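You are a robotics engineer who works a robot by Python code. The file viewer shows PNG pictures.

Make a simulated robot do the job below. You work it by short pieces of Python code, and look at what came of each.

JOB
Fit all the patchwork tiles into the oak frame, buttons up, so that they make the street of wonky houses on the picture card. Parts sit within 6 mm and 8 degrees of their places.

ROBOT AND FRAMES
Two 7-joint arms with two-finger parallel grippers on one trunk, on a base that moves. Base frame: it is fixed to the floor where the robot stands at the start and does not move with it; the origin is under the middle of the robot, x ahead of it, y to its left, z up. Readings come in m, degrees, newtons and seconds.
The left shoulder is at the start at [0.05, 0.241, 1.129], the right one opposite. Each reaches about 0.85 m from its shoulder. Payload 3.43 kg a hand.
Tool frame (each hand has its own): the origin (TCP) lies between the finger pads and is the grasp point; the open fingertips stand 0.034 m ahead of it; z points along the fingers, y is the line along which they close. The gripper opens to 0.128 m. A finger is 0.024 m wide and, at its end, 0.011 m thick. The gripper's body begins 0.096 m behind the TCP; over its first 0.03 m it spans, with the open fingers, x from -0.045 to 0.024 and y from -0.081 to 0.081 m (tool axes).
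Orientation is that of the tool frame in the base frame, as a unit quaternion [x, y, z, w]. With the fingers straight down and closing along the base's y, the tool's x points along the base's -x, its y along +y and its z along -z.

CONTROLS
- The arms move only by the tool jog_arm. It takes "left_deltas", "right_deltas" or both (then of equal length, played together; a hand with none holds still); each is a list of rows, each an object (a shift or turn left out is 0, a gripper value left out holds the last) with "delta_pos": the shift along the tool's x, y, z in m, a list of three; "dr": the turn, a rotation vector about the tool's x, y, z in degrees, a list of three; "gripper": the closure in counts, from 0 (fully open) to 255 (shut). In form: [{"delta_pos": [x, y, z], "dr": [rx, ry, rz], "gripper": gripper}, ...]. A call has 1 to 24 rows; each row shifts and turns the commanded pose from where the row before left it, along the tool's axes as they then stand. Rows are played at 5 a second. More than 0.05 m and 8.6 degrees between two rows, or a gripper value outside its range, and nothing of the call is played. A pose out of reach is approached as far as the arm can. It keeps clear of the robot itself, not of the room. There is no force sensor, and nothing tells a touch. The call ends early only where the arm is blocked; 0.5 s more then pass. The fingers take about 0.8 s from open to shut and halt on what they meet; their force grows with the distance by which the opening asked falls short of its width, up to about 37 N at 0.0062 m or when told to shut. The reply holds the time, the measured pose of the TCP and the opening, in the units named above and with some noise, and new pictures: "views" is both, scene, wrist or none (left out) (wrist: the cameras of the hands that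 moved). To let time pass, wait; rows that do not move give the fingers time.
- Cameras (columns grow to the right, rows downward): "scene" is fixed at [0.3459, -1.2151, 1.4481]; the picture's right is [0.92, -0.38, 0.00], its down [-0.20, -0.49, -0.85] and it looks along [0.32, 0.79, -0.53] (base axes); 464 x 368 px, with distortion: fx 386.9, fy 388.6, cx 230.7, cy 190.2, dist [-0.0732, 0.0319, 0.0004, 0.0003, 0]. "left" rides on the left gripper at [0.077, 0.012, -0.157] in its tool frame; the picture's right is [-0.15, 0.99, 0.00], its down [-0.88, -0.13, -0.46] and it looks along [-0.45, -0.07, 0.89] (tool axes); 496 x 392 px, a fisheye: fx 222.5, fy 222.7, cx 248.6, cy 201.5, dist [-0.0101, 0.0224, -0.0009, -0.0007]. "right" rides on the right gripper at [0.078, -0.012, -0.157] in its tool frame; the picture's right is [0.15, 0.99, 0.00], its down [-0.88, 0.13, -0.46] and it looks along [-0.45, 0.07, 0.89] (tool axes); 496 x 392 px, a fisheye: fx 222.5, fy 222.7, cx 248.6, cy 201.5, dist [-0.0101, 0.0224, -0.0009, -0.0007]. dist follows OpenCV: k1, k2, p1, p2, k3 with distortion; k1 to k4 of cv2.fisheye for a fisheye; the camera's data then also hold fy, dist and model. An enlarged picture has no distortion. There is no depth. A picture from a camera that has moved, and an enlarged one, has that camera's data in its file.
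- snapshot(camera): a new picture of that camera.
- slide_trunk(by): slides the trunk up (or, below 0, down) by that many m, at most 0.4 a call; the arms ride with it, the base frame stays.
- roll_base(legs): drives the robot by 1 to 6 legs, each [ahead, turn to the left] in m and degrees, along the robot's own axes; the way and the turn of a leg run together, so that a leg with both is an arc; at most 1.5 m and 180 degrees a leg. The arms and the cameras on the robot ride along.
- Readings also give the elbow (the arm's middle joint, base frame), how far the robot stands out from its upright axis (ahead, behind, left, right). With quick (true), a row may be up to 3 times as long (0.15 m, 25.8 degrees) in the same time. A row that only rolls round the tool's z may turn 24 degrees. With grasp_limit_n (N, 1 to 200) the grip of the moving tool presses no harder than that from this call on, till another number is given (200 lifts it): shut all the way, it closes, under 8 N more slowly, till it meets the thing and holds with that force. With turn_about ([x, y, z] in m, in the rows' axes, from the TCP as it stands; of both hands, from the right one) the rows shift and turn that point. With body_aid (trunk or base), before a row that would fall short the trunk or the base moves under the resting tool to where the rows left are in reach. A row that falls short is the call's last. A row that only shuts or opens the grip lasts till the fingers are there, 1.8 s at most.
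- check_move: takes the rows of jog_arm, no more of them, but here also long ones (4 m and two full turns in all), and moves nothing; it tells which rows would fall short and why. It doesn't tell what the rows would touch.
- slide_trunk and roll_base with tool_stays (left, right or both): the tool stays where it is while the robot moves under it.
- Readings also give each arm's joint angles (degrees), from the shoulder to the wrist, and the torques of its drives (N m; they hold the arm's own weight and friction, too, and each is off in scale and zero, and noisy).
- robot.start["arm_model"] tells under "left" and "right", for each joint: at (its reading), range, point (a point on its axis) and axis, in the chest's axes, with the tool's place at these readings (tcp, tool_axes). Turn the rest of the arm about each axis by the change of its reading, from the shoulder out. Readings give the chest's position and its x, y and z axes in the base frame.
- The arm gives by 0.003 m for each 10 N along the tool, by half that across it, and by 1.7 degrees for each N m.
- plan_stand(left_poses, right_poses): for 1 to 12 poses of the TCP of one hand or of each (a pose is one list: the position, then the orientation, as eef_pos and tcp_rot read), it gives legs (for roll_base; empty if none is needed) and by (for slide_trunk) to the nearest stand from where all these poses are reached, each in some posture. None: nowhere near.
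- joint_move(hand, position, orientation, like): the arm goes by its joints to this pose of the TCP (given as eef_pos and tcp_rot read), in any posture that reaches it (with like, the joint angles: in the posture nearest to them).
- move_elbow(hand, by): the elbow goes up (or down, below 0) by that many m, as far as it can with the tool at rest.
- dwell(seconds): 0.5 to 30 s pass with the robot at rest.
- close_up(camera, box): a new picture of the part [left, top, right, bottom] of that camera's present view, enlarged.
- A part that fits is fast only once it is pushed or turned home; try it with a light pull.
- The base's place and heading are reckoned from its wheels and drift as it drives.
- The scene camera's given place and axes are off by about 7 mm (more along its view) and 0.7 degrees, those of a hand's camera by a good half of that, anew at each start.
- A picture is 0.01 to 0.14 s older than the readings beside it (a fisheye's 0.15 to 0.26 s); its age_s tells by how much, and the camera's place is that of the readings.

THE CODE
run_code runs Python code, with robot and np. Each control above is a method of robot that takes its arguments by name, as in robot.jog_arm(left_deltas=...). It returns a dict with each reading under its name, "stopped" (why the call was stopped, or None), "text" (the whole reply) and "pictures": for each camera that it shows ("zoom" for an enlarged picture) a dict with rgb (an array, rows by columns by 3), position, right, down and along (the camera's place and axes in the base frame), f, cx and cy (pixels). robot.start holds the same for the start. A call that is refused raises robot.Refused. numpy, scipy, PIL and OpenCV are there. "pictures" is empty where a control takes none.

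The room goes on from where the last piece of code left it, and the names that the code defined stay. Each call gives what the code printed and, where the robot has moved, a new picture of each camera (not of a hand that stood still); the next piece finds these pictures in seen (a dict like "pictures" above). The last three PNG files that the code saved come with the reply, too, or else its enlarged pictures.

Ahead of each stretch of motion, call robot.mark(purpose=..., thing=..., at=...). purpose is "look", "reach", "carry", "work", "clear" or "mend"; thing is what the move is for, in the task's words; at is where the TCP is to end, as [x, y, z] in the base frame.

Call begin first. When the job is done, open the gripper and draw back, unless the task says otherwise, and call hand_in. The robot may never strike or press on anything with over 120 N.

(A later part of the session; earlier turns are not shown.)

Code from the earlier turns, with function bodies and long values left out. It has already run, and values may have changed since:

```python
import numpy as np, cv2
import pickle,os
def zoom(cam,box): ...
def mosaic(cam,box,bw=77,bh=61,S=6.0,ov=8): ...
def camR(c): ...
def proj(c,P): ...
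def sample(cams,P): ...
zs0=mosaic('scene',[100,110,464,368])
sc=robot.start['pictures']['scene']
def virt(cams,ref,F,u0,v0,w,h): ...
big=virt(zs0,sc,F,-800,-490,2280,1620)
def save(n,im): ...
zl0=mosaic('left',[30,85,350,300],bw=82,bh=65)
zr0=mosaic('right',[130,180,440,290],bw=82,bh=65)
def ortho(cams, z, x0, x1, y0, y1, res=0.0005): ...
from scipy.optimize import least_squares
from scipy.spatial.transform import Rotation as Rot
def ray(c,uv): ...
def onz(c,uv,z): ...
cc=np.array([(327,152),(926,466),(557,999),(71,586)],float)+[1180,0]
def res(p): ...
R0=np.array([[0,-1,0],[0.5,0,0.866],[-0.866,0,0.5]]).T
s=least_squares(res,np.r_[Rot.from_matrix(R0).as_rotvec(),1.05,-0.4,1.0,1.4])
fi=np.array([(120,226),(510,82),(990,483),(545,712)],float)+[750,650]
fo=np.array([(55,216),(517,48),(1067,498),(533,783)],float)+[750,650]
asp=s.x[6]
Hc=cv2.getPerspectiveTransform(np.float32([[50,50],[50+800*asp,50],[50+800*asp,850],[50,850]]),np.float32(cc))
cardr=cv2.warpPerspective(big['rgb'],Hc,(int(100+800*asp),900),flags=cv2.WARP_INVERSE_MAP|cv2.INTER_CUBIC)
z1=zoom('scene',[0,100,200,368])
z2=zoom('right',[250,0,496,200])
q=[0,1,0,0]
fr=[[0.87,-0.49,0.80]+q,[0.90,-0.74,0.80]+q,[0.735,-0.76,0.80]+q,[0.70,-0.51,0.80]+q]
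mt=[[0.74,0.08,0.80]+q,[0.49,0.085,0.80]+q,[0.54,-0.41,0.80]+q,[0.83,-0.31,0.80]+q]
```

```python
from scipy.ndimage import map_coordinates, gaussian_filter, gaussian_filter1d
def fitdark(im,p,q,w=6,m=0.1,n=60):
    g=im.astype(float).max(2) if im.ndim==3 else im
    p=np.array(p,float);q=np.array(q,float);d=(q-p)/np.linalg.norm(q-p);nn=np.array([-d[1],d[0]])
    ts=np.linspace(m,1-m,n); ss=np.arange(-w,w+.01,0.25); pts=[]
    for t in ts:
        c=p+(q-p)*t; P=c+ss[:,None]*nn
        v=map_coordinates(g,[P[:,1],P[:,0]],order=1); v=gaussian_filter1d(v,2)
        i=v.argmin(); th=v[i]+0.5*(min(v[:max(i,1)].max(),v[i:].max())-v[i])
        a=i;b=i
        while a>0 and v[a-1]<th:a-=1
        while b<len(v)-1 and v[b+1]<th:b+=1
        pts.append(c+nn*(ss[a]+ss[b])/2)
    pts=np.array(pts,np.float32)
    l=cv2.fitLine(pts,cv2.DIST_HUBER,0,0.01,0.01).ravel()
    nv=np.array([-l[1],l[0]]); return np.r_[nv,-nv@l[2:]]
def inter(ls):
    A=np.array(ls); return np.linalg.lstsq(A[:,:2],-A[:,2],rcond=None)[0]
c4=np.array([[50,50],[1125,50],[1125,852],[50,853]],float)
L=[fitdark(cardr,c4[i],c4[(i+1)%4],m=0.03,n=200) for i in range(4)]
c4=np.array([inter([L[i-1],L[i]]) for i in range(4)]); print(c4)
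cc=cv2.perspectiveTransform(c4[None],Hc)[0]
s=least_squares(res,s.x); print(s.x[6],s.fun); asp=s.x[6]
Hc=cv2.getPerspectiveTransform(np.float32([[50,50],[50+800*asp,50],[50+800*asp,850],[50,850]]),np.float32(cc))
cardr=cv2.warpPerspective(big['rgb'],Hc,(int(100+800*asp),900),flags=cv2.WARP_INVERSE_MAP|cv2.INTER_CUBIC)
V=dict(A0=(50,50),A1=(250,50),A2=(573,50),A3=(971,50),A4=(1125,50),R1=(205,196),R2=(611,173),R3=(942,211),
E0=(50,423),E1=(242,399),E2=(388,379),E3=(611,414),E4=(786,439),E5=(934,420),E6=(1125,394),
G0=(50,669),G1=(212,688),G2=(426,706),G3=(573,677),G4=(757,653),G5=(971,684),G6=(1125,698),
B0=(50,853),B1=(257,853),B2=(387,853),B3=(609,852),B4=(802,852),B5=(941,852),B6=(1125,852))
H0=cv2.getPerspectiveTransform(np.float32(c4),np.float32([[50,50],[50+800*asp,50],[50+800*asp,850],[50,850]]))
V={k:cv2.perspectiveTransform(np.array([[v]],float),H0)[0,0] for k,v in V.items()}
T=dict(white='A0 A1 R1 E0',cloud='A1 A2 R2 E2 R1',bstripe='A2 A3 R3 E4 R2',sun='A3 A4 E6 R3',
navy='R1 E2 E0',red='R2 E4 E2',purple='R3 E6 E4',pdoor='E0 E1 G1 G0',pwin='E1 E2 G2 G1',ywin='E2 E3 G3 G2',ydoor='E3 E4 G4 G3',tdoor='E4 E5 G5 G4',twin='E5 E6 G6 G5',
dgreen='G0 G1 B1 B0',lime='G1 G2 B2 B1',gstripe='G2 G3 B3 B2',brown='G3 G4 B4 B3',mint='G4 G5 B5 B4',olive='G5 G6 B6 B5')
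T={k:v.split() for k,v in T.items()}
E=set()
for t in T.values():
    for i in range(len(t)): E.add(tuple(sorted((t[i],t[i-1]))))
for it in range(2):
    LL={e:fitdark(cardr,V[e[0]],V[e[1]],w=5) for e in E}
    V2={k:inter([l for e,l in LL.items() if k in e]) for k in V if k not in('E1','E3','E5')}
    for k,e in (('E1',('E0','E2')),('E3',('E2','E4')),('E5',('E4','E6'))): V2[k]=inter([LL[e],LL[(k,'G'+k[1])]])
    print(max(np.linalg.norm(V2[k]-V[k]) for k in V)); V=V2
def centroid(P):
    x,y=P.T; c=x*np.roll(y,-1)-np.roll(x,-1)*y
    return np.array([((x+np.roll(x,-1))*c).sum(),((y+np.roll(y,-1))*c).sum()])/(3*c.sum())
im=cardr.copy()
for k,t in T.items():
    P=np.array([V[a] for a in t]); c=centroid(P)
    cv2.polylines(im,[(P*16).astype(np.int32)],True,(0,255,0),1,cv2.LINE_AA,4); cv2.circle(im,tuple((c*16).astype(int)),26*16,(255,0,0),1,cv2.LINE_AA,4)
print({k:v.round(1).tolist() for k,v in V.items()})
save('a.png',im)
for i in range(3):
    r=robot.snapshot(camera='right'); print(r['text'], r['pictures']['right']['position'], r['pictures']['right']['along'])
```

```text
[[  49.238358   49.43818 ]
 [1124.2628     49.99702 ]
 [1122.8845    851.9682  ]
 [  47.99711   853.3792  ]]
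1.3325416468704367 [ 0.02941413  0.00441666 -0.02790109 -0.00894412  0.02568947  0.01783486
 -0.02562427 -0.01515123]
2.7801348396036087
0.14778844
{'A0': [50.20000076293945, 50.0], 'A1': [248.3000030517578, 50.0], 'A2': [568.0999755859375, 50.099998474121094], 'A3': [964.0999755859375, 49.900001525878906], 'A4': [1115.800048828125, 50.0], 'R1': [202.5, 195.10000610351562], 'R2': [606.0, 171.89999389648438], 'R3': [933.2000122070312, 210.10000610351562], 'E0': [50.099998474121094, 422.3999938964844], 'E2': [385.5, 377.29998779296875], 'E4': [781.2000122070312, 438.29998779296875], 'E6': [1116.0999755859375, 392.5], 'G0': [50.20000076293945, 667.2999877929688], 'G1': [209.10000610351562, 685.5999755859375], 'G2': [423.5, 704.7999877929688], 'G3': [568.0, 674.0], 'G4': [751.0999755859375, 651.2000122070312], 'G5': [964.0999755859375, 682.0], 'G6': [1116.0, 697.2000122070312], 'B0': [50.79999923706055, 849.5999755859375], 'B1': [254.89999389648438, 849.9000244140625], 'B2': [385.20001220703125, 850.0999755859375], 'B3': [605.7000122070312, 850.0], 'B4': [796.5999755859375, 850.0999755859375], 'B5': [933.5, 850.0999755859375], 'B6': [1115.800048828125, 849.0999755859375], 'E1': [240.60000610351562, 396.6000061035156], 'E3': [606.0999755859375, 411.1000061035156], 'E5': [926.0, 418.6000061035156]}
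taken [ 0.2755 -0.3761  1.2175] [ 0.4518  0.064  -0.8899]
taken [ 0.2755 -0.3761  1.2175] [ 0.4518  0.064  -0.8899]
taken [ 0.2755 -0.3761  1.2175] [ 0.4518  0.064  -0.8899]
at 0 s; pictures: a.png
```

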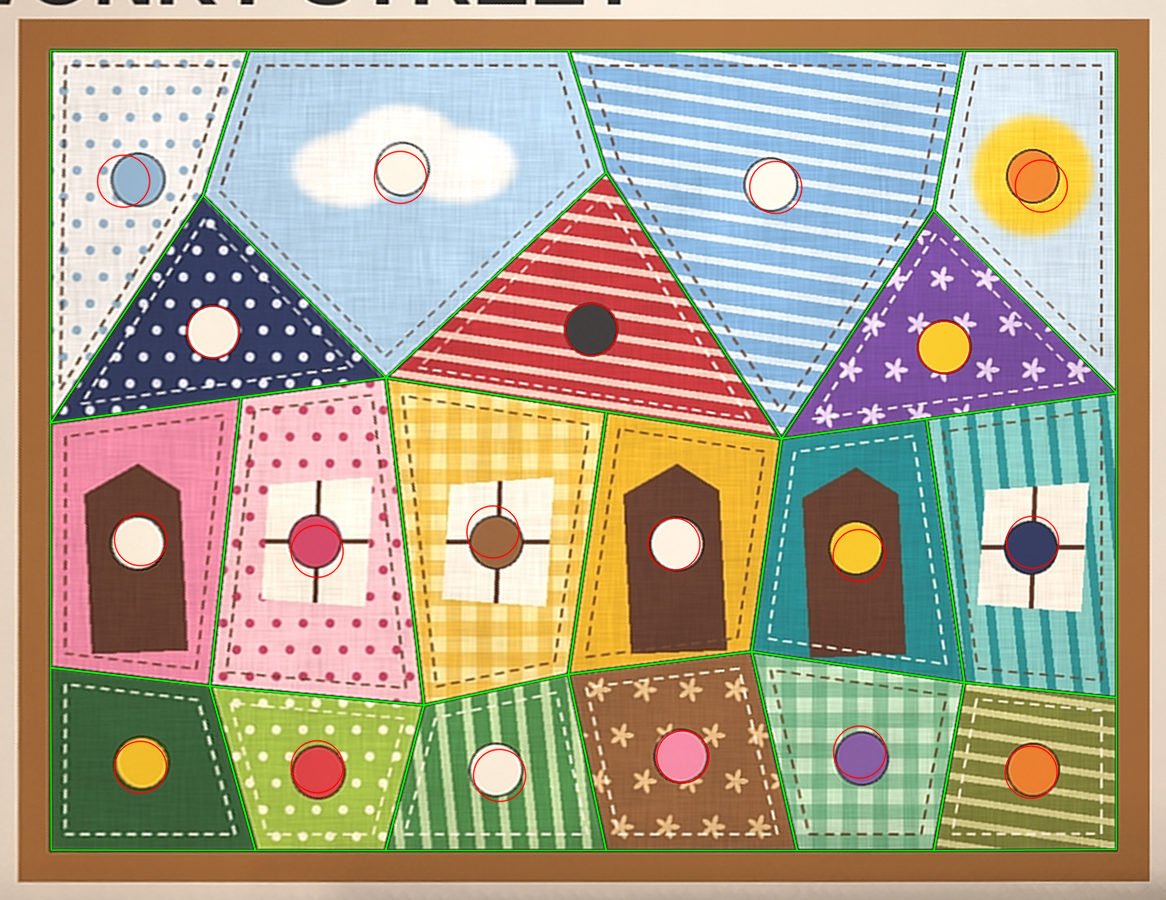

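```python
# snap layout
WPX=1066.0
for k in V:
    v=np.array(V[k],float)
    if k[0]=='A': v[1]=50
    if k[0]=='B': v[1]=850
    if k in('A0','E0','G0','B0'): v[0]=50
    if k in('A4','E6','G6','B6'): v[0]=50+WPX
    V[k]=v
SC=0.21/800  # m per card px (nominal)
POLY={k:np.array([V[a] for a in t]) for k,t in T.items()}
BTN={k:P.mean(0) for k,P in POLY.items()}
def px2loc(k,uv): # tile-local metric
    d=BTN[k]-np.asarray(uv,float); return np.stack([d[...,1],d[...,0]],-1)*SC
def laypos(k):
    d=np.array([50+WPX/2,450])-BTN[k]; return np.array([d[1],d[0]])*SC
def inset_dist(P,uv):
    c=P.mean(0); D=[]
    for i in range(len(P)):
        a,b=P[i],P[(i+1)%len(P)]; n=np.array([-(b-a)[1],(b-a)[0]]);n/=np.linalg.norm(n)
        if n@(c-a)<0:n=-n
        D.append((uv-a)@n)
    return np.min(D,0)
TM={}
for k,P in POLY.items():
    u0,v0=np.floor(P.min(0)-10).astype(int);u1,v1=np.ceil(P.max(0)+10).astype(int)
    u,v=np.meshgrid(np.arange(u0,u1),np.arange(v0,v1)); uv=np.stack([u,v],-1).astype(float)
    TM[k]=dict(img=cardr[v0:v1,u0:u1].astype(np.float32),uv=uv,ins=inset_dist(P,uv))
def vdown(cams,xy,z0,half,res=0.00025):
    pos=np.array(cams[0]['position']); hx,hy=(half,half) if np.isscalar(half) else half
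    f=(pos[2]-z0)/res
    c=dict(position=pos,right=np.array([0,-1.,0]),down=np.array([-1.,0,0]),along=np.array([0,0,-1.]),f=f,cx=(xy[1]+hy-pos[1])/res,cy=(xy[0]+hx-pos[0])/res)
    c['rgb']=ortho(cams,z0,xy[0]-hx,xy[0]+hx,xy[1]-hy,xy[1]+hy,res); return c
def R2(a):
    c,s=np.cos(a),np.sin(a); return np.array([[c,-s],[s,c]])
def bp(im,m,s1,s2):
    m3=m[...,None]
    g=lambda s:cv2.GaussianBlur(im*m3,(0,0),s)/np.maximum(cv2.GaussianBlur(m,(0,0),s),1e-3)[...,None]
    return g(s1)-g(s2)
def warp(c,P):
    uv,_=proj(c,P); return cv2.remap(c['rgb'],uv[...,0].astype(np.float32),uv[...,1].astype(np.float32),cv2.INTER_LINEAR).astype(np.float32)
def btnmask(k,loc,Pfun,p,campos,hb=0.013,rb=0.0085):
    # region of the tile top hidden by the button
    B=Pfun(p,np.array([[0,0],[0.01,0],[0,0.01]])); ex=(B[1]-B[0]);ey=(B[2]-B[0]);ex/=np.linalg.norm(ex);ey/=np.linalg.norm(ey);n=np.cross(ex,ey)
    d=B[0]+n*hb-campos; t=hb/-(d@n); e=np.array([d@ex,d@ey])*t
    s=np.clip(loc@e/(e@e),0,1); return np.linalg.norm(loc-s[...,None]*e,axis=-1)>rb
def align(c,k,Pfun,p0,steps,levels=((4,14),(2,8),(1.2,6)),its=6,valid=None,ins=7,prior=None):
    t=TM[k]; loc=px2loc(k,t['uv']); p=np.array(p0,float); steps=np.array(steps,float)
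    for s1,s2 in levels:
        m=((t['ins']>ins)&btnmask(k,loc,Pfun,p,c['position']))
        W=Pfun(p,loc); m&=warp(c,W).max(-1)>0
        if valid is not None: m&=valid(W)
        if m.sum()<500: return p,0,None,0
        mf=m.astype(np.float32); A=bp(t['img'],mf,s1,s2); me=cv2.erode(m.astype(np.uint8),np.ones((3,3)))>0
        st=max(1,int(s1)); sub=np.zeros_like(me); sub[::st,::st]=True; me&=sub
        l=loc[me]; a=A[me]
        for it in range(its):
            B=bp(warp(c,Pfun(p,loc)),mf,s1,s2); b=B[me]
            g=(a*b).sum(0)/(a*a).sum(0); g=np.maximum(g,0.05); r=b-a*g
            G=0.5*(B+A*g); gu=np.gradient(G,axis=1)[me]; gv=np.gradient(G,axis=0)[me]
            u0=proj(c,Pfun(p,l))[0]
            Ju=proj(c,Pfun(p,l+[0,-SC]))[0]-u0; Jv=proj(c,Pfun(p,l+[-SC,0]))[0]-u0
            Mi=np.linalg.inv(np.stack([Ju,Jv],-1)); J=[]
            for i in range(len(p)):
                q=p.copy();q[i]+=steps[i]; d=np.einsum('nij,nj->ni',Mi,proj(c,Pfun(q,l))[0]-u0)
                J.append((gu*d[:,:1]+gv*d[:,1:]).ravel())
            J=np.array(J).T; sg=np.sqrt((r**2).mean()); w=np.repeat(1/(1+(r**2).mean(1)/(2*sg)**2),3)
            Hs=(J*w[:,None]).T@J/sg**2/30; gr=(J*w[:,None]).T@r.ravel()/sg**2/30
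            if prior is not None:
                pw=(steps/np.array(prior))**2; Hs=Hs+np.diag(pw); gr=gr+pw*(p-p0)/steps
            dp=-np.linalg.solve(Hs+1e-9*np.eye(len(p)),gr); p=p+dp*steps
            if np.abs(dp).max()<0.05: break
    ncc=(a*g*b).sum()/np.sqrt(((a*g)**2).sum()*(b*b).sum())
    return p,ncc,np.sqrt(np.diag(np.linalg.inv(Hs)))*steps,m.sum()/(t['ins']>ins).sum()
def Paff(z):
    def f(p,l):
        M=R2(p[2])@np.array([[1+p[3]+p[4],p[5]],[p[5],1+p[3]-p[4]]]); w=l@M.T+p[:2]
        return np.concatenate([w,np.full(w.shape[:-1]+(1,),z)],-1)
    return f
def coarse(c,k,xy,z,angs,rad=0.006,valid=None,sc=0):
    t=TM[k]; loc=px2loc(k,t['uv'])[::3,::3]; best=[]
    img=cv2.GaussianBlur(t['img'],(0,0),2)[::3,::3]; n=int(rad/SC/3)
    H,W=loc.shape[:2]; j,i=np.meshgrid(np.arange(-n,W+n),np.arange(-n,H+n)); l2=loc[0,0]-np.stack([i,j],-1)*3*SC
    cb=dict(c,rgb=cv2.GaussianBlur(c['rgb'],(0,0),2)); Pf=Paff(z)
    for a in angs:
        p=np.array([xy[0],xy[1],a,sc,0,0]); m=(t['ins'][::3,::3]>7)&btnmask(k,loc,Pf,p,c['position'])
        if valid is not None: m&=valid(Pf(p,loc))
        S=cv2.matchTemplate(warp(cb,Pf(p,l2)),img,cv2.TM_CCOEFF_NORMED,mask=m.astype(np.uint8)); S=np.nan_to_num(S,nan=-1,posinf=-1,neginf=-1)
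        ii,jj=np.unravel_index(S.argmax(),S.shape); d=-np.array([ii-n,jj-n])*3*SC
        best.append((S.max(),*(xy+R2(a)@d*(1+sc)),a))
    return max(best)
ini=dict(ydoor=(133,762),dgreen=(115,583),cloud=(143,367),twin=(322,310),red=(264,562),purple=(301,738),white=(443,730),bstripe=(501,283),navy=(550,550),pdoor=(678,199),sun=(692,391),gstripe=(608,649),olive=(686,546),mint=(831,190),brown=(803,513),ywin=(889,337),tdoor=(808,695),lime=(937,503),pwin=(920,686))
Z0=0.79; FS={}
import time;t0=time.time()
pan=[]
for k,(u,v) in ini.items():
    P=np.array([0.95-v*0.0006,0.2-u*0.0006,0.76]); P=sc['position']+(P-sc['position'])*(sc['position'][2]-Z0)/(sc['position'][2]-0.76)
    c=vdown(zs0,P[:2],Z0,0.085)
    b=coarse(c,k,P[:2],Z0,np.radians(np.arange(-180,180,4)),rad=0.004)
    p,ncc,sd,fr_=align(c,k,Paff(Z0),[b[1],b[2],b[3],0,0,0],[1e-4,1e-4,3e-3,3e-3,3e-3,3e-3])
    FS[k]=p; print(k,round(b[0],2),p[:2].round(4),np.degrees(p[2]).round(1),p[3:].round(3),round(ncc,2))
    im=c['rgb'].copy(); uv=proj(c,Paff(Z0)(p,px2loc(k,POLY[k])))[0]; cv2.polylines(im,[(uv*16).astype(np.int32)],True,(0,255,0),1,cv2.LINE_AA,4); pan.append(im[70:-70,70:-70])
print(time.time()-t0)
def grid(ims,n,sz=None):
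    if sz: ims=[cv2.resize(i,(sz,sz),interpolation=cv2.INTER_AREA) for i in ims]
    ims=ims+[ims[0]*0]*(-len(ims)%n); return np.vstack([np.hstack(ims[i:i+n]) for i in range(0,len(ims),n)])
save('a.png',grid(pan,5,300))
```

```text
ydoor 0.96 [0.4859 0.061 ] 8.4 [-0.023  0.006 -0.006] 0.83
dgreen 0.57 [0.5883 0.0708] 9.2 [-0.028  0.009 -0.01 ] 0.85
cloud 0.78 [0.7131 0.0546] -177.6 [-0.025  0.008 -0.007] 0.76
twin 0.89 [ 0.7455 -0.0481] -164.7 [-0.024  0.005 -0.007] 0.91
red 0.81 [ 0.6007 -0.0152] -179.6 [-0.021  0.008 -0.005] 0.97
purple 0.87 [ 0.4998 -0.0364] 107.8 [-0.019 -0.006  0.007] 0.87
white 0.44 [ 0.5039 -0.1173] 92.5 [-0.018 -0.004  0.004] 0.95
bstripe 0.58 [ 0.7604 -0.1508] 5.6 [-0.017  0.007 -0.006] 0.95
navy 0.72 [ 0.6074 -0.1787] 5.5 [-0.016  0.004 -0.004] 0.96
pdoor 0.95 [ 0.8089 -0.2524] -90.3 [-0.019 -0.005  0.006] 0.95
sun 0.92 [ 0.6986 -0.2602] -165.8 [-0.015  0.006 -0.007] 0.91
gstripe 0.81 [ 0.5513 -0.2119] 102.5 [-0.018 -0.001  0.006] 0.98
olive 0.76 [ 0.61   -0.2565] -86.2 [-0.018 -0.004  0.006] 0.96
mint 0.78 [ 0.814 -0.34 ] -150.8 [-0.016 -0.    -0.008] 0.95
brown 0.86 [ 0.6285 -0.3246] 0.5 [-0.018  0.007 -0.005] 0.95
ywin 0.85 [ 0.7302 -0.3735] 121.4 [-0.012  0.003  0.008] 0.96
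tdoor 0.95 [ 0.5245 -0.327 ] -170.6 [-0.013  0.006 -0.006] 0.94
lime 0.74 [ 0.6345 -0.4005] -136.7 [-0.015 -0.004 -0.005] 0.98
pwin 0.71 [ 0.5299 -0.3909] -174.6 [-0.012  0.004 -0.004] 0.98
125.98822450637817
at 0 s; pictures: a.png
```

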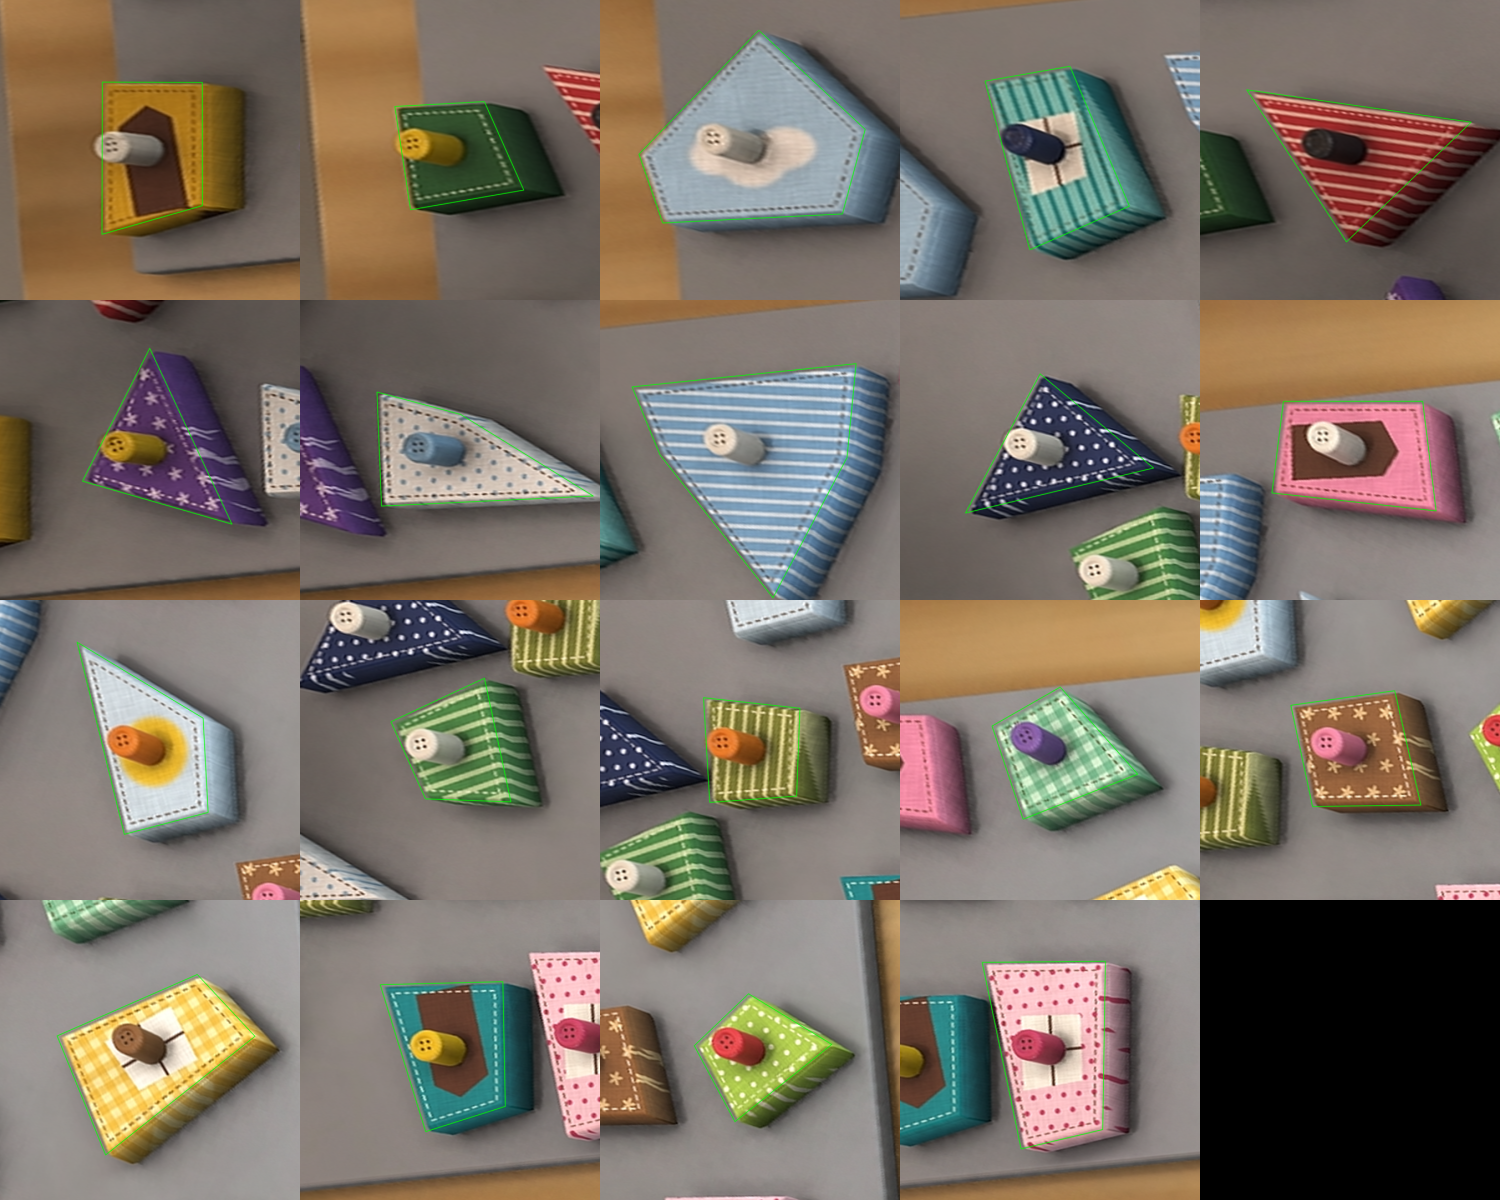

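```python
import datetime; print(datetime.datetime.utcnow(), os.cpu_count())
cv2.setNumThreads(1)
iniL=dict(cloud=(198,346),twin=(392,292),red=(334,554),dgreen=(174,577),ydoor=(193,766),purple=(376,738),white=(526,731),tdoor=(913,690),pwin=(1035,681),lime=(1051,491))
iniR=dict(navy=(576,511),olive=(723,509),brown=(850,475),lime=(991,466),gstripe=(641,616),tdoor=(854,668),pwin=(973,657),ydoor=(134,738),dgreen=(113,548),purple=(315,711))
OBS={}
t0=time.time()
for nm,zs,I in (('left',zl0,iniL),('right',zr0,iniR)):
    pos=zs[0]['position']; pan=[]
    for k,(u,v) in I.items():
        P=np.array([0.95-v*0.0006,0.2-u*0.0006,0.76]); P=pos+(P-pos)*(pos[2]-Z0)/(pos[2]-0.76)
        c=vdown(zs,P[:2],Z0,0.068)
        b=coarse(c,k,P[:2],Z0,FS[k][2]+np.radians([-2,0,2]),rad=0.004)
        p,ncc,sd,fr_=align(c,k,Paff(Z0),[b[1],b[2],b[3],0,0,0],[1e-4,1e-4,3e-3,3e-3,3e-3,3e-3],levels=((3,10),(1.2,6)))
        OBS[nm,k]=p; print(nm,k,round(b[0],2),p[:2].round(4),np.degrees(p[2]).round(1),p[3:].round(3),round(ncc,2),(p[:2]-FS[k][:2]).round(4))
        im=c['rgb'].copy(); uv=proj(c,Paff(Z0)(p,px2loc(k,POLY[k])))[0]; cv2.polylines(im,[(uv*16).astype(np.int32)],True,(0,255,0),1,cv2.LINE_AA,4); pan.append(im[30:-30,30:-30])
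    save(nm+'.png',grid(pan[:6],3))
print(time.time()-t0)
```

```text
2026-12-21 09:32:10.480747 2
left cloud 0.89 [0.718  0.0762] -177.1 [ 0.018 -0.004 -0.   ] 0.93 [0.0049 0.0215]
left twin 0.94 [ 0.7517 -0.0317] -164.2 [ 0.016 -0.003  0.002] 0.97 [0.0062 0.0164]
left red 0.82 [0.6023 0.0008] -179.1 [ 0.021 -0.003 -0.   ] 0.97 [0.0016 0.016 ]
left dgreen 0.81 [0.5892 0.0915] 9.9 [ 0.017 -0.    -0.   ] 0.96 [0.0009 0.0207]
left ydoor 0.96 [0.4831 0.0796] 8.9 [ 0.021 -0.002 -0.001] 0.97 [-0.0028  0.0187]
left purple 0.86 [ 0.4981 -0.023 ] 108.3 [ 0.024 -0.    -0.   ] 0.97 [-0.0016  0.0135]
left white 0.35 [ 0.5029 -0.108 ] 93.1 [ 0.026  0.003 -0.   ] 0.97 [-0.001   0.0093]
left tdoor 0.94 [ 0.5252 -0.328 ] -170.0 [0.027 0.    0.003] 0.91 [ 0.0008 -0.0011]
left pwin 0.73 [ 0.5311 -0.395 ] -173.9 [ 0.027 -0.002  0.004] 0.94 [ 0.0012 -0.0041]
left lime 0.68 [ 0.6389 -0.4031] -136.1 [0.023 0.002 0.005] 0.92 [ 0.0044 -0.0027]
Traceback (most recent call last):
  File "code8", line 17, in <module>
    save(nm+'.png',grid(pan[:6],3))
                   ~~~~^^^^^^^^^^^
  File "code7", line 107, in grid
    ims=ims+[ims[0]*0]*(-len(ims)%n); return np.vstack([np.hstack(ims[i:i+n]) for i in range(0,len(ims),n)])
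                                                        ~~~~~~~~~^^^^^^^^^^^^
ValueError: all the input array dimensions except for the concatenation axis must match exactly, but along dimension 0, the array at index 0 has size 484 and the array at index 1 has size 485
at 0 s; pictures: none, as the robot has not moved
```

```python
save('left.png',grid([p[:484,:484] for p in pan[:6]],3))
for nm,zs,I in (('right',zr0,iniR),):
    pos=zs[0]['position']; pan=[]
    for k,(u,v) in I.items():
        P=np.array([0.95-v*0.0006,0.2-u*0.0006,0.76]); P=pos+(P-pos)*(pos[2]-Z0)/(pos[2]-0.76)
        c=vdown(zs,P[:2],Z0,0.068)
        b=coarse(c,k,P[:2],Z0,FS[k][2]+np.radians([-2,0,2]),rad=0.004)
        p,ncc,sd,fr_=align(c,k,Paff(Z0),[b[1],b[2],b[3],0,0,0],[1e-4,1e-4,3e-3,3e-3,3e-3,3e-3],levels=((3,10),(1.2,6)))
        OBS[nm,k]=p; print(nm,k,round(b[0],2),p[:2].round(4),np.degrees(p[2]).round(1),p[3:].round(3),round(ncc,2),(p[:2]-FS[k][:2]).round(4))
        im=c['rgb'].copy(); uv=proj(c,Paff(Z0)(p,px2loc(k,POLY[k])))[0]; cv2.polylines(im,[(uv*16).astype(np.int32)],True,(0,255,0),1,cv2.LINE_AA,4); pan.append(im[30:514,30:514])
    save(nm+'.png',grid(pan[:6],3))
```

```text
right navy 0.81 [ 0.6174 -0.1622] 5.5 [ 0.021 -0.001 -0.002] 0.97 [0.01   0.0165]
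right olive 0.88 [ 0.6199 -0.2434] -86.3 [0.018 0.003 0.005] 0.98 [0.0099 0.0131]
right brown 0.82 [ 0.6388 -0.3147] 0.4 [ 0.019  0.    -0.003] 0.96 [0.0103 0.0099]
right lime 0.76 [ 0.6447 -0.3939] -136.7 [ 0.019 -0.004  0.001] 0.98 [0.0102 0.0066]
right gstripe 0.89 [ 0.5593 -0.1972] 102.6 [0.02  0.001 0.002] 0.98 [0.0081 0.0148]
right tdoor 0.96 [ 0.5313 -0.3175] -170.6 [ 0.024  0.002 -0.002] 0.97 [0.0069 0.0095]
right pwin 0.8 [ 0.5368 -0.3841] -174.6 [ 0.024  0.    -0.002] 0.99 [0.0069 0.0068]
right ydoor 0.97 [0.492  0.0878] 8.5 [0.016 0.001 0.   ] 0.91 [0.0062 0.0269]
right dgreen 0.75 [0.5982 0.0992] 9.6 [0.017 0.004 0.001] 0.89 [0.0099 0.0284]
right purple 0.85 [ 0.5063 -0.0142] 107.9 [ 0.021 -0.003  0.001] 0.95 [0.0066 0.0222]
at 0 s; pictures: left.png, right.png
```

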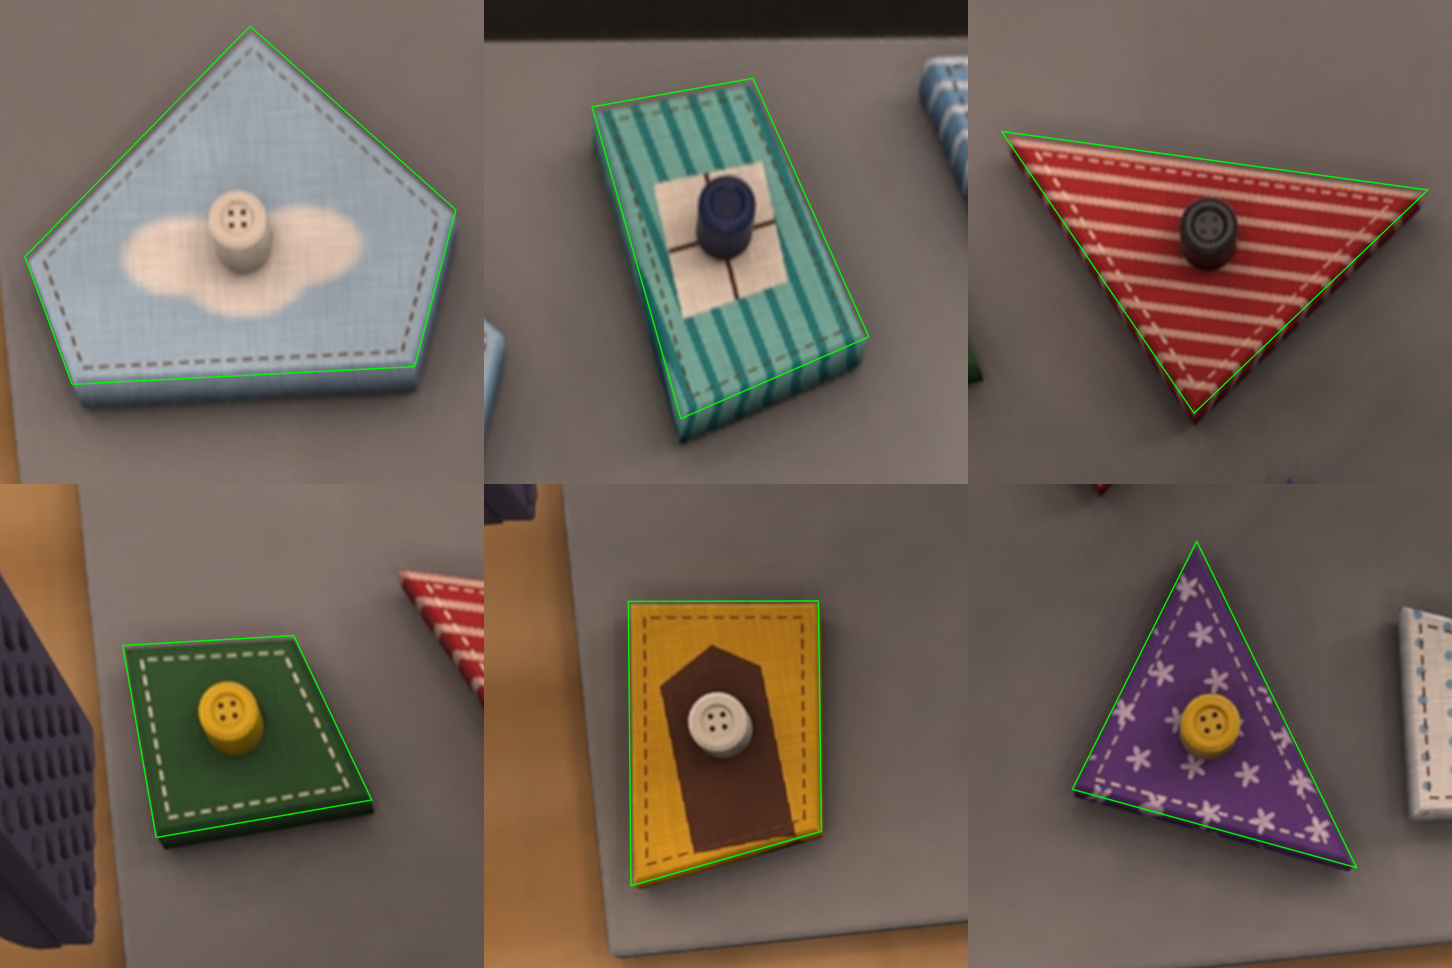

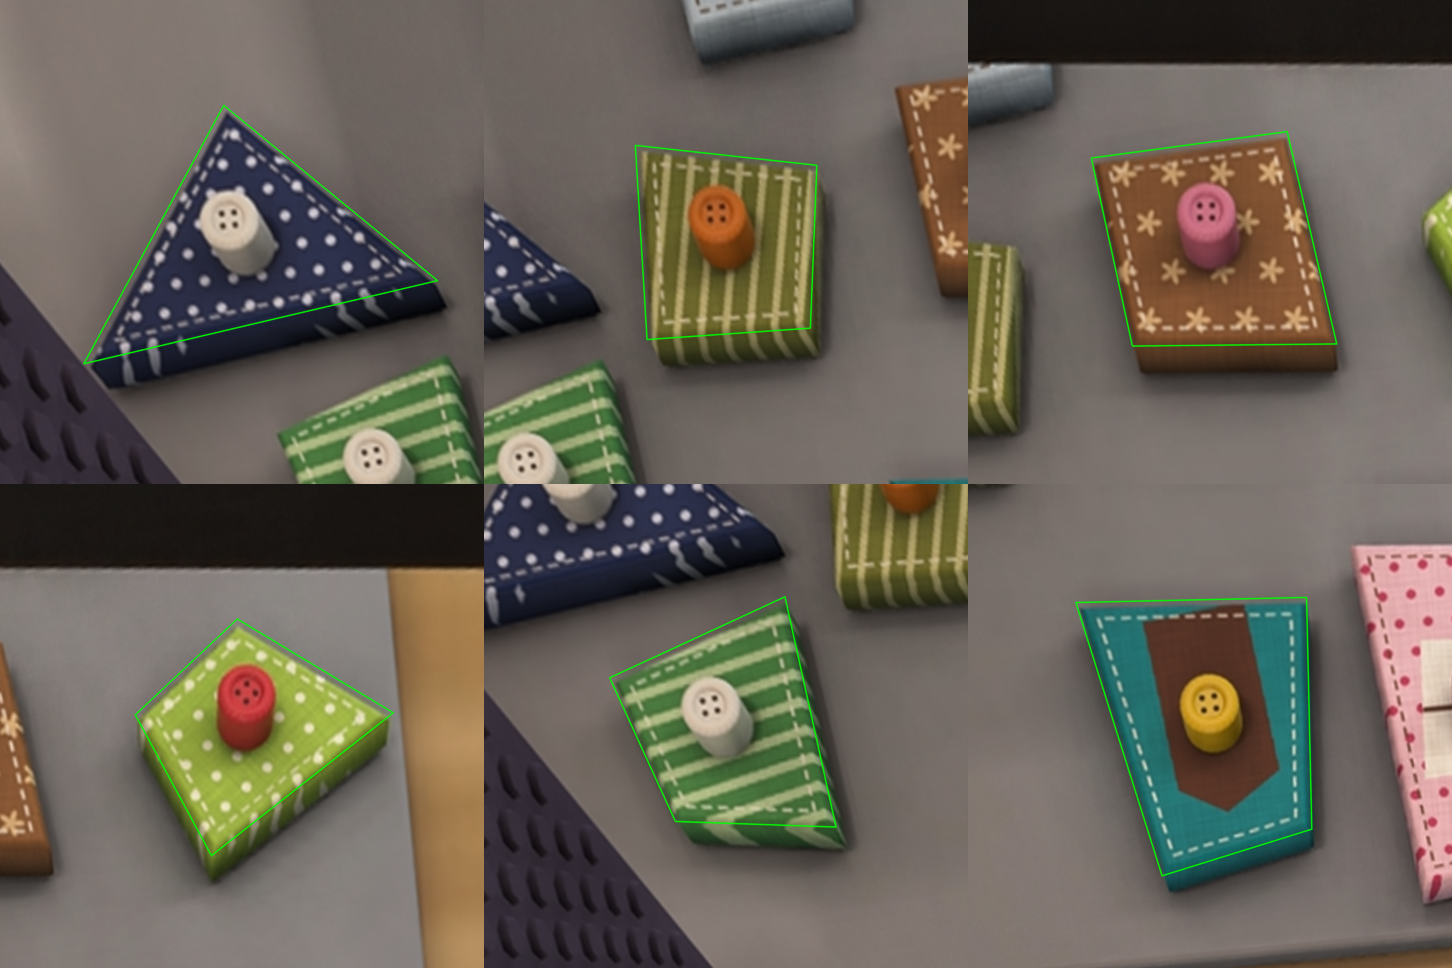

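```python
names=list(T)
for k in names: OBS['scene',k]=FS[k]
C0={'scene':zs0[0],'left':zl0[0],'right':zr0[0]}
def corr(c,d): # d: shift (world), rotvec (world)
    R=Rot.from_rotvec(d[3:6]).as_matrix()
    return dict(c,position=c['position']+d[:3],right=R@c['right'],down=R@c['down'],along=R@c['along'])
LOC={k:px2loc(k,POLY[k]) for k in names}
def ba_res(x):
    cd=dict(zip(C0,x[:18].reshape(3,6))); z,s=x[18:20]; tp=dict(zip(names,x[20:].reshape(-1,3))); r=[]
    for (nm,k),p in OBS.items():
        l=LOC[k]*0.6; W=Paff(Z0)(p,l); c=C0[nm]; d=(W-c['position'])@Rot.from_rotvec(cd[nm][3:]).as_matrix().T
        o=c['position']+cd[nm][:3]; Q=o+d*((z-o[2])/d[:,2])[:,None]
        r.append(((Q[:,:2]-(l*s@R2(tp[k][2]).T+tp[k][:2]))/0.0002).ravel())
    for nm in C0:
        a=1 if nm=='scene' else 0.55
        r.append(cd[nm][:3]/(0.005*a)); r.append(cd[nm][3:]/np.radians(0.45*a))
    return np.concatenate(r)
x0=np.r_[np.zeros(18),Z0,1,np.concatenate([FS[k][:3] for k in names])]
sol=least_squares(ba_res,x0,x_scale='jac'); x=sol.x
cov=np.linalg.inv(sol.jac.T@sol.jac); sd=np.sqrt(np.diag(cov))
print('rms',np.sqrt((sol.fun[:-18]**2).mean())*0.2,'mm'); 
for i,nm in enumerate(C0): print(nm,(x[6*i:6*i+3]*1000).round(1),np.degrees(x[6*i+3:6*i+6]).round(2),(sd[6*i:6*i+3]*1000).round(1))
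print('z',x[18],sd[18],'scale',x[19],sd[19], 'size',0.28*x[19],0.21*x[19])
TP0=dict(zip(names,x[20:].reshape(-1,3))); ZT=x[18]; S0=x[19]
for k in names: print(k,TP0[k][:2].round(4),np.degrees(TP0[k][2]).round(1))
dsc=x[:6]; zs0c=[corr(z,dsc) for z in zs0]; bigc=corr(big,dsc)
zl0c=[corr(z,x[6:12]) for z in zl0]; zr0c=[corr(z,x[12:18]) for z in zr0]
for z in (ZT-0.01,ZT,ZT+0.01):
    P=onz(bigc,fi,z); print(z,P.round(4),np.linalg.norm(P-np.roll(P,-1,0),axis=1))
def crop(c,uv,h=60,m=4):
    u,v=np.round(uv).astype(int); return cv2.resize(c['rgb'][v-h:v+h,u-h:u+h],None,fx=m,fy=m,interpolation=cv2.INTER_CUBIC)
save('a.png',grid([crop(big,p) for p in fi]+[crop(big,p) for p in fo[[0,3]]],3))
```

```text
rms 0.06074874339295072 mm
scene [-1.2  1.6  2.7] [ 0.58 -0.2   0.18] [2.8 4.4 2.2]
left [ 0.4 -0.  -1.4] [ 0.16 -0.37 -0.22] [2.  2.3 1.8]
right [-0.  -0.4  0.5] [0.18 0.16 0.23] [1.9 1.9 1.8]
z 0.8015914255837988 0.0027238000061120234 scale 0.9944845165610673 0.004540678869729493 size 0.27845566463709887 0.20884174847782414
white [ 0.5023 -0.1039] 92.8
cloud [0.7132 0.0743] -177.3
bstripe [ 0.7603 -0.1359] 5.7
sun [ 0.6978 -0.248 ] -165.6
navy [ 0.6063 -0.1657] 5.6
red [0.5996 0.0014] -179.4
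purple [ 0.498  -0.0214] 108.0
pdoor [ 0.8087 -0.2391] -90.2
pwin [ 0.5284 -0.382 ] -174.3
ywin [ 0.7292 -0.3629] 121.5
ydoor [0.4839 0.0784] 8.7
tdoor [ 0.523  -0.3172] -170.4
twin [ 0.7456 -0.0309] -164.5
dgreen [0.5873 0.0896] 9.6
lime [ 0.6332 -0.391 ] -136.5
gstripe [ 0.5499 -0.2   ] 102.8
brown [ 0.6273 -0.3141] 0.6
mint [ 0.8135 -0.3282] -150.7
olive [ 0.6088 -0.2448] -86.1
0.7915914255837988 [[ 0.6636 -0.5117  0.7916]
 [ 0.8738 -0.4872  0.7916]
 [ 0.9077 -0.7703  0.7916]
 [ 0.6964 -0.795   0.7916]] [0.21167434 0.2851305  0.21278148 0.28514208]
0.8015914255837988 [[ 0.6588 -0.5224  0.8016]
 [ 0.8658 -0.4982  0.8016]
 [ 0.8992 -0.7771  0.8016]
 [ 0.6911 -0.8013  0.8016]] [0.20846338 0.28080525 0.20955372 0.28081666]
0.8115914255837988 [[ 0.6539 -0.533   0.8116]
 [ 0.8578 -0.5093  0.8116]
 [ 0.8907 -0.7838  0.8116]
 [ 0.6857 -0.8077  0.8116]] [0.20525242 0.27648    0.20632596 0.27649123]
at 0 s; pictures: a.png
```

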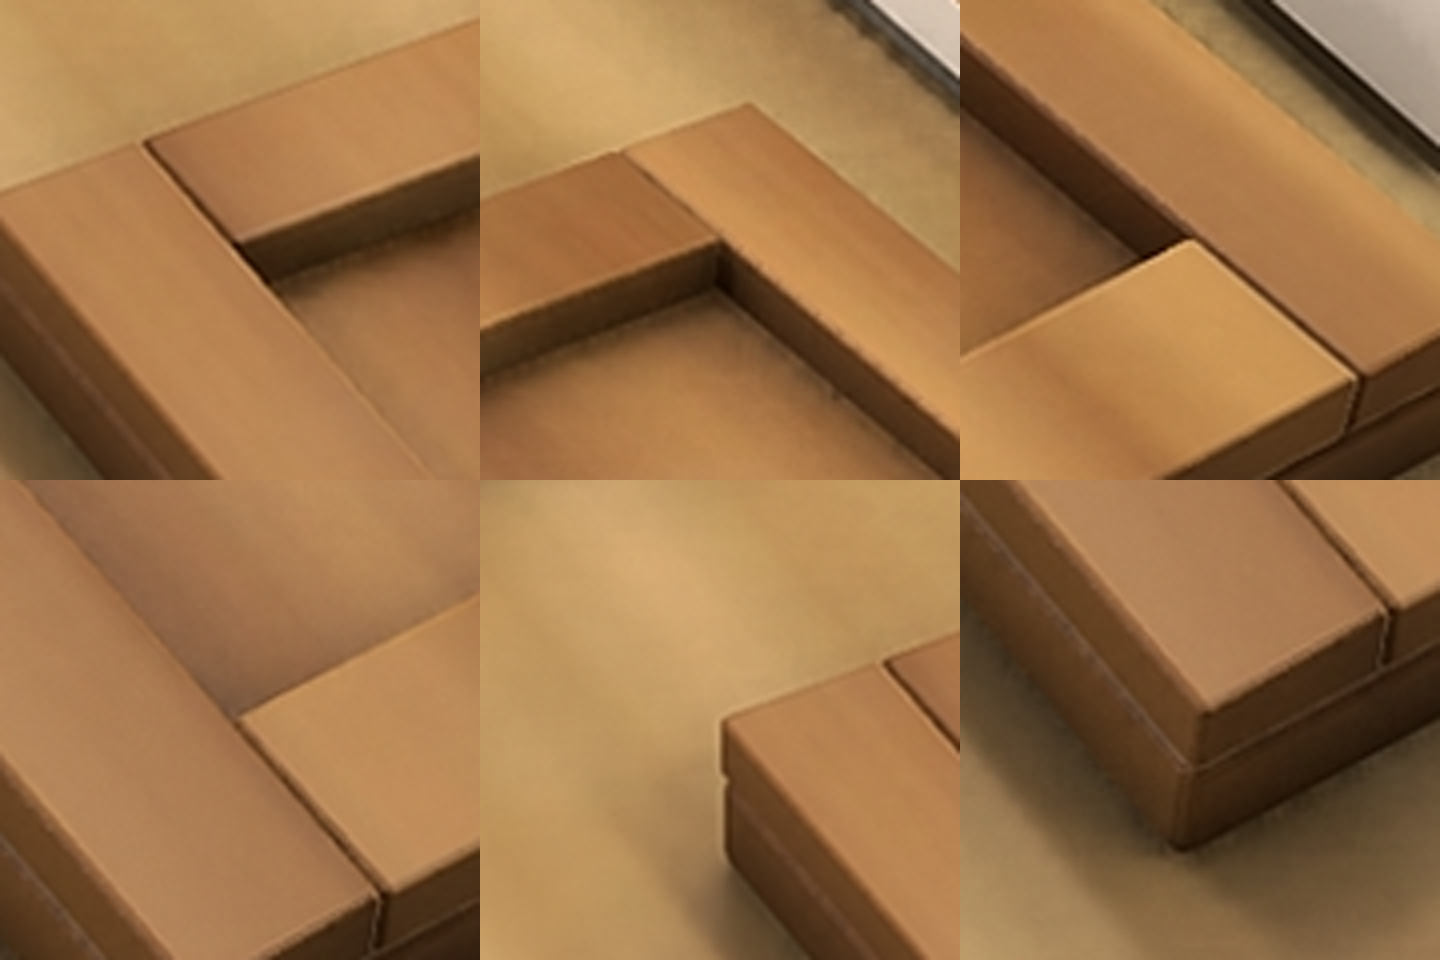

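```python
def hgt(c,uvtop,uvbot,z):
    P=onz(c,np.array(uvtop,float),z); hs=np.arange(0,0.04,0.0001)
    e=np.linalg.norm(proj(c,P-hs[:,None]*[0,0,1])[0]-uvbot,axis=1); return hs[e.argmin()],e.min()
b=fo[3]-60
print('rim',hgt(bigc,b+np.array([245,232])/4,b+np.array([229,288])/4,ZT),'all',hgt(bigc,b+np.array([245,232])/4,b+np.array([220,370])/4,ZT))
b=fi[1]-60
print('rim in',hgt(bigc,b+np.array([241,240])/4,b+np.array([238,288])/4,ZT))
def drawP(im,c,P,col=(0,255,0),m=1,o=(0,0),closed=True):
    uv=(proj(c,P)[0]-o+0.5)*m-0.5; cv2.polylines(im,[(uv*16).astype(np.int32)],closed,col,1,cv2.LINE_AA,4)
def w3(xy,z): return np.concatenate([xy,np.full(xy.shape[:-1]+(1,),z)],-1)
circ=np.stack([np.cos(np.linspace(0,2*np.pi,40)),np.sin(np.linspace(0,2*np.pi,40))],-1)
pan=[]
for k in ('pwin','lime','tdoor','ywin'):
    p=TP0[k]; uv=np.round(proj(bigc,np.r_[p[:2],ZT])[0]).astype(int); im=crop(bigc,uv,110,3); o=uv-110
    P=LOC[k]*S0@R2(p[2]).T+p[:2]
    drawP(im,bigc,w3(P,ZT),m=3,o=o); drawP(im,bigc,w3(P,ZT-0.012),(255,0,0),m=3,o=o)
    drawP(im,bigc,w3(p[:2]+circ*0.007,ZT),m=3,o=o);drawP(im,bigc,w3(p[:2]+circ*0.007,ZT+0.012),(0,0,255),m=3,o=o)
    pan.append(im)
save('a.png',grid(pan,2))
mc=np.array([[380,712],[1101,473]])+[50,180]
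save('b.png',grid([crop(big,p,30,8) for p in mc],2))
save('c.png',ortho(zs0c,ZT-0.018,0.3,1.3,-1.2,0.3,0.001))
```

```text
rim (np.float64(0.007200000000000001), np.float64(1.6571965228712773)) all (np.float64(0.0175), np.float64(0.5260243889009115))
rim in (np.float64(0.006900000000000001), np.float64(0.769159318814209))
at 0 s; pictures: a.png, b.png, c.png
```

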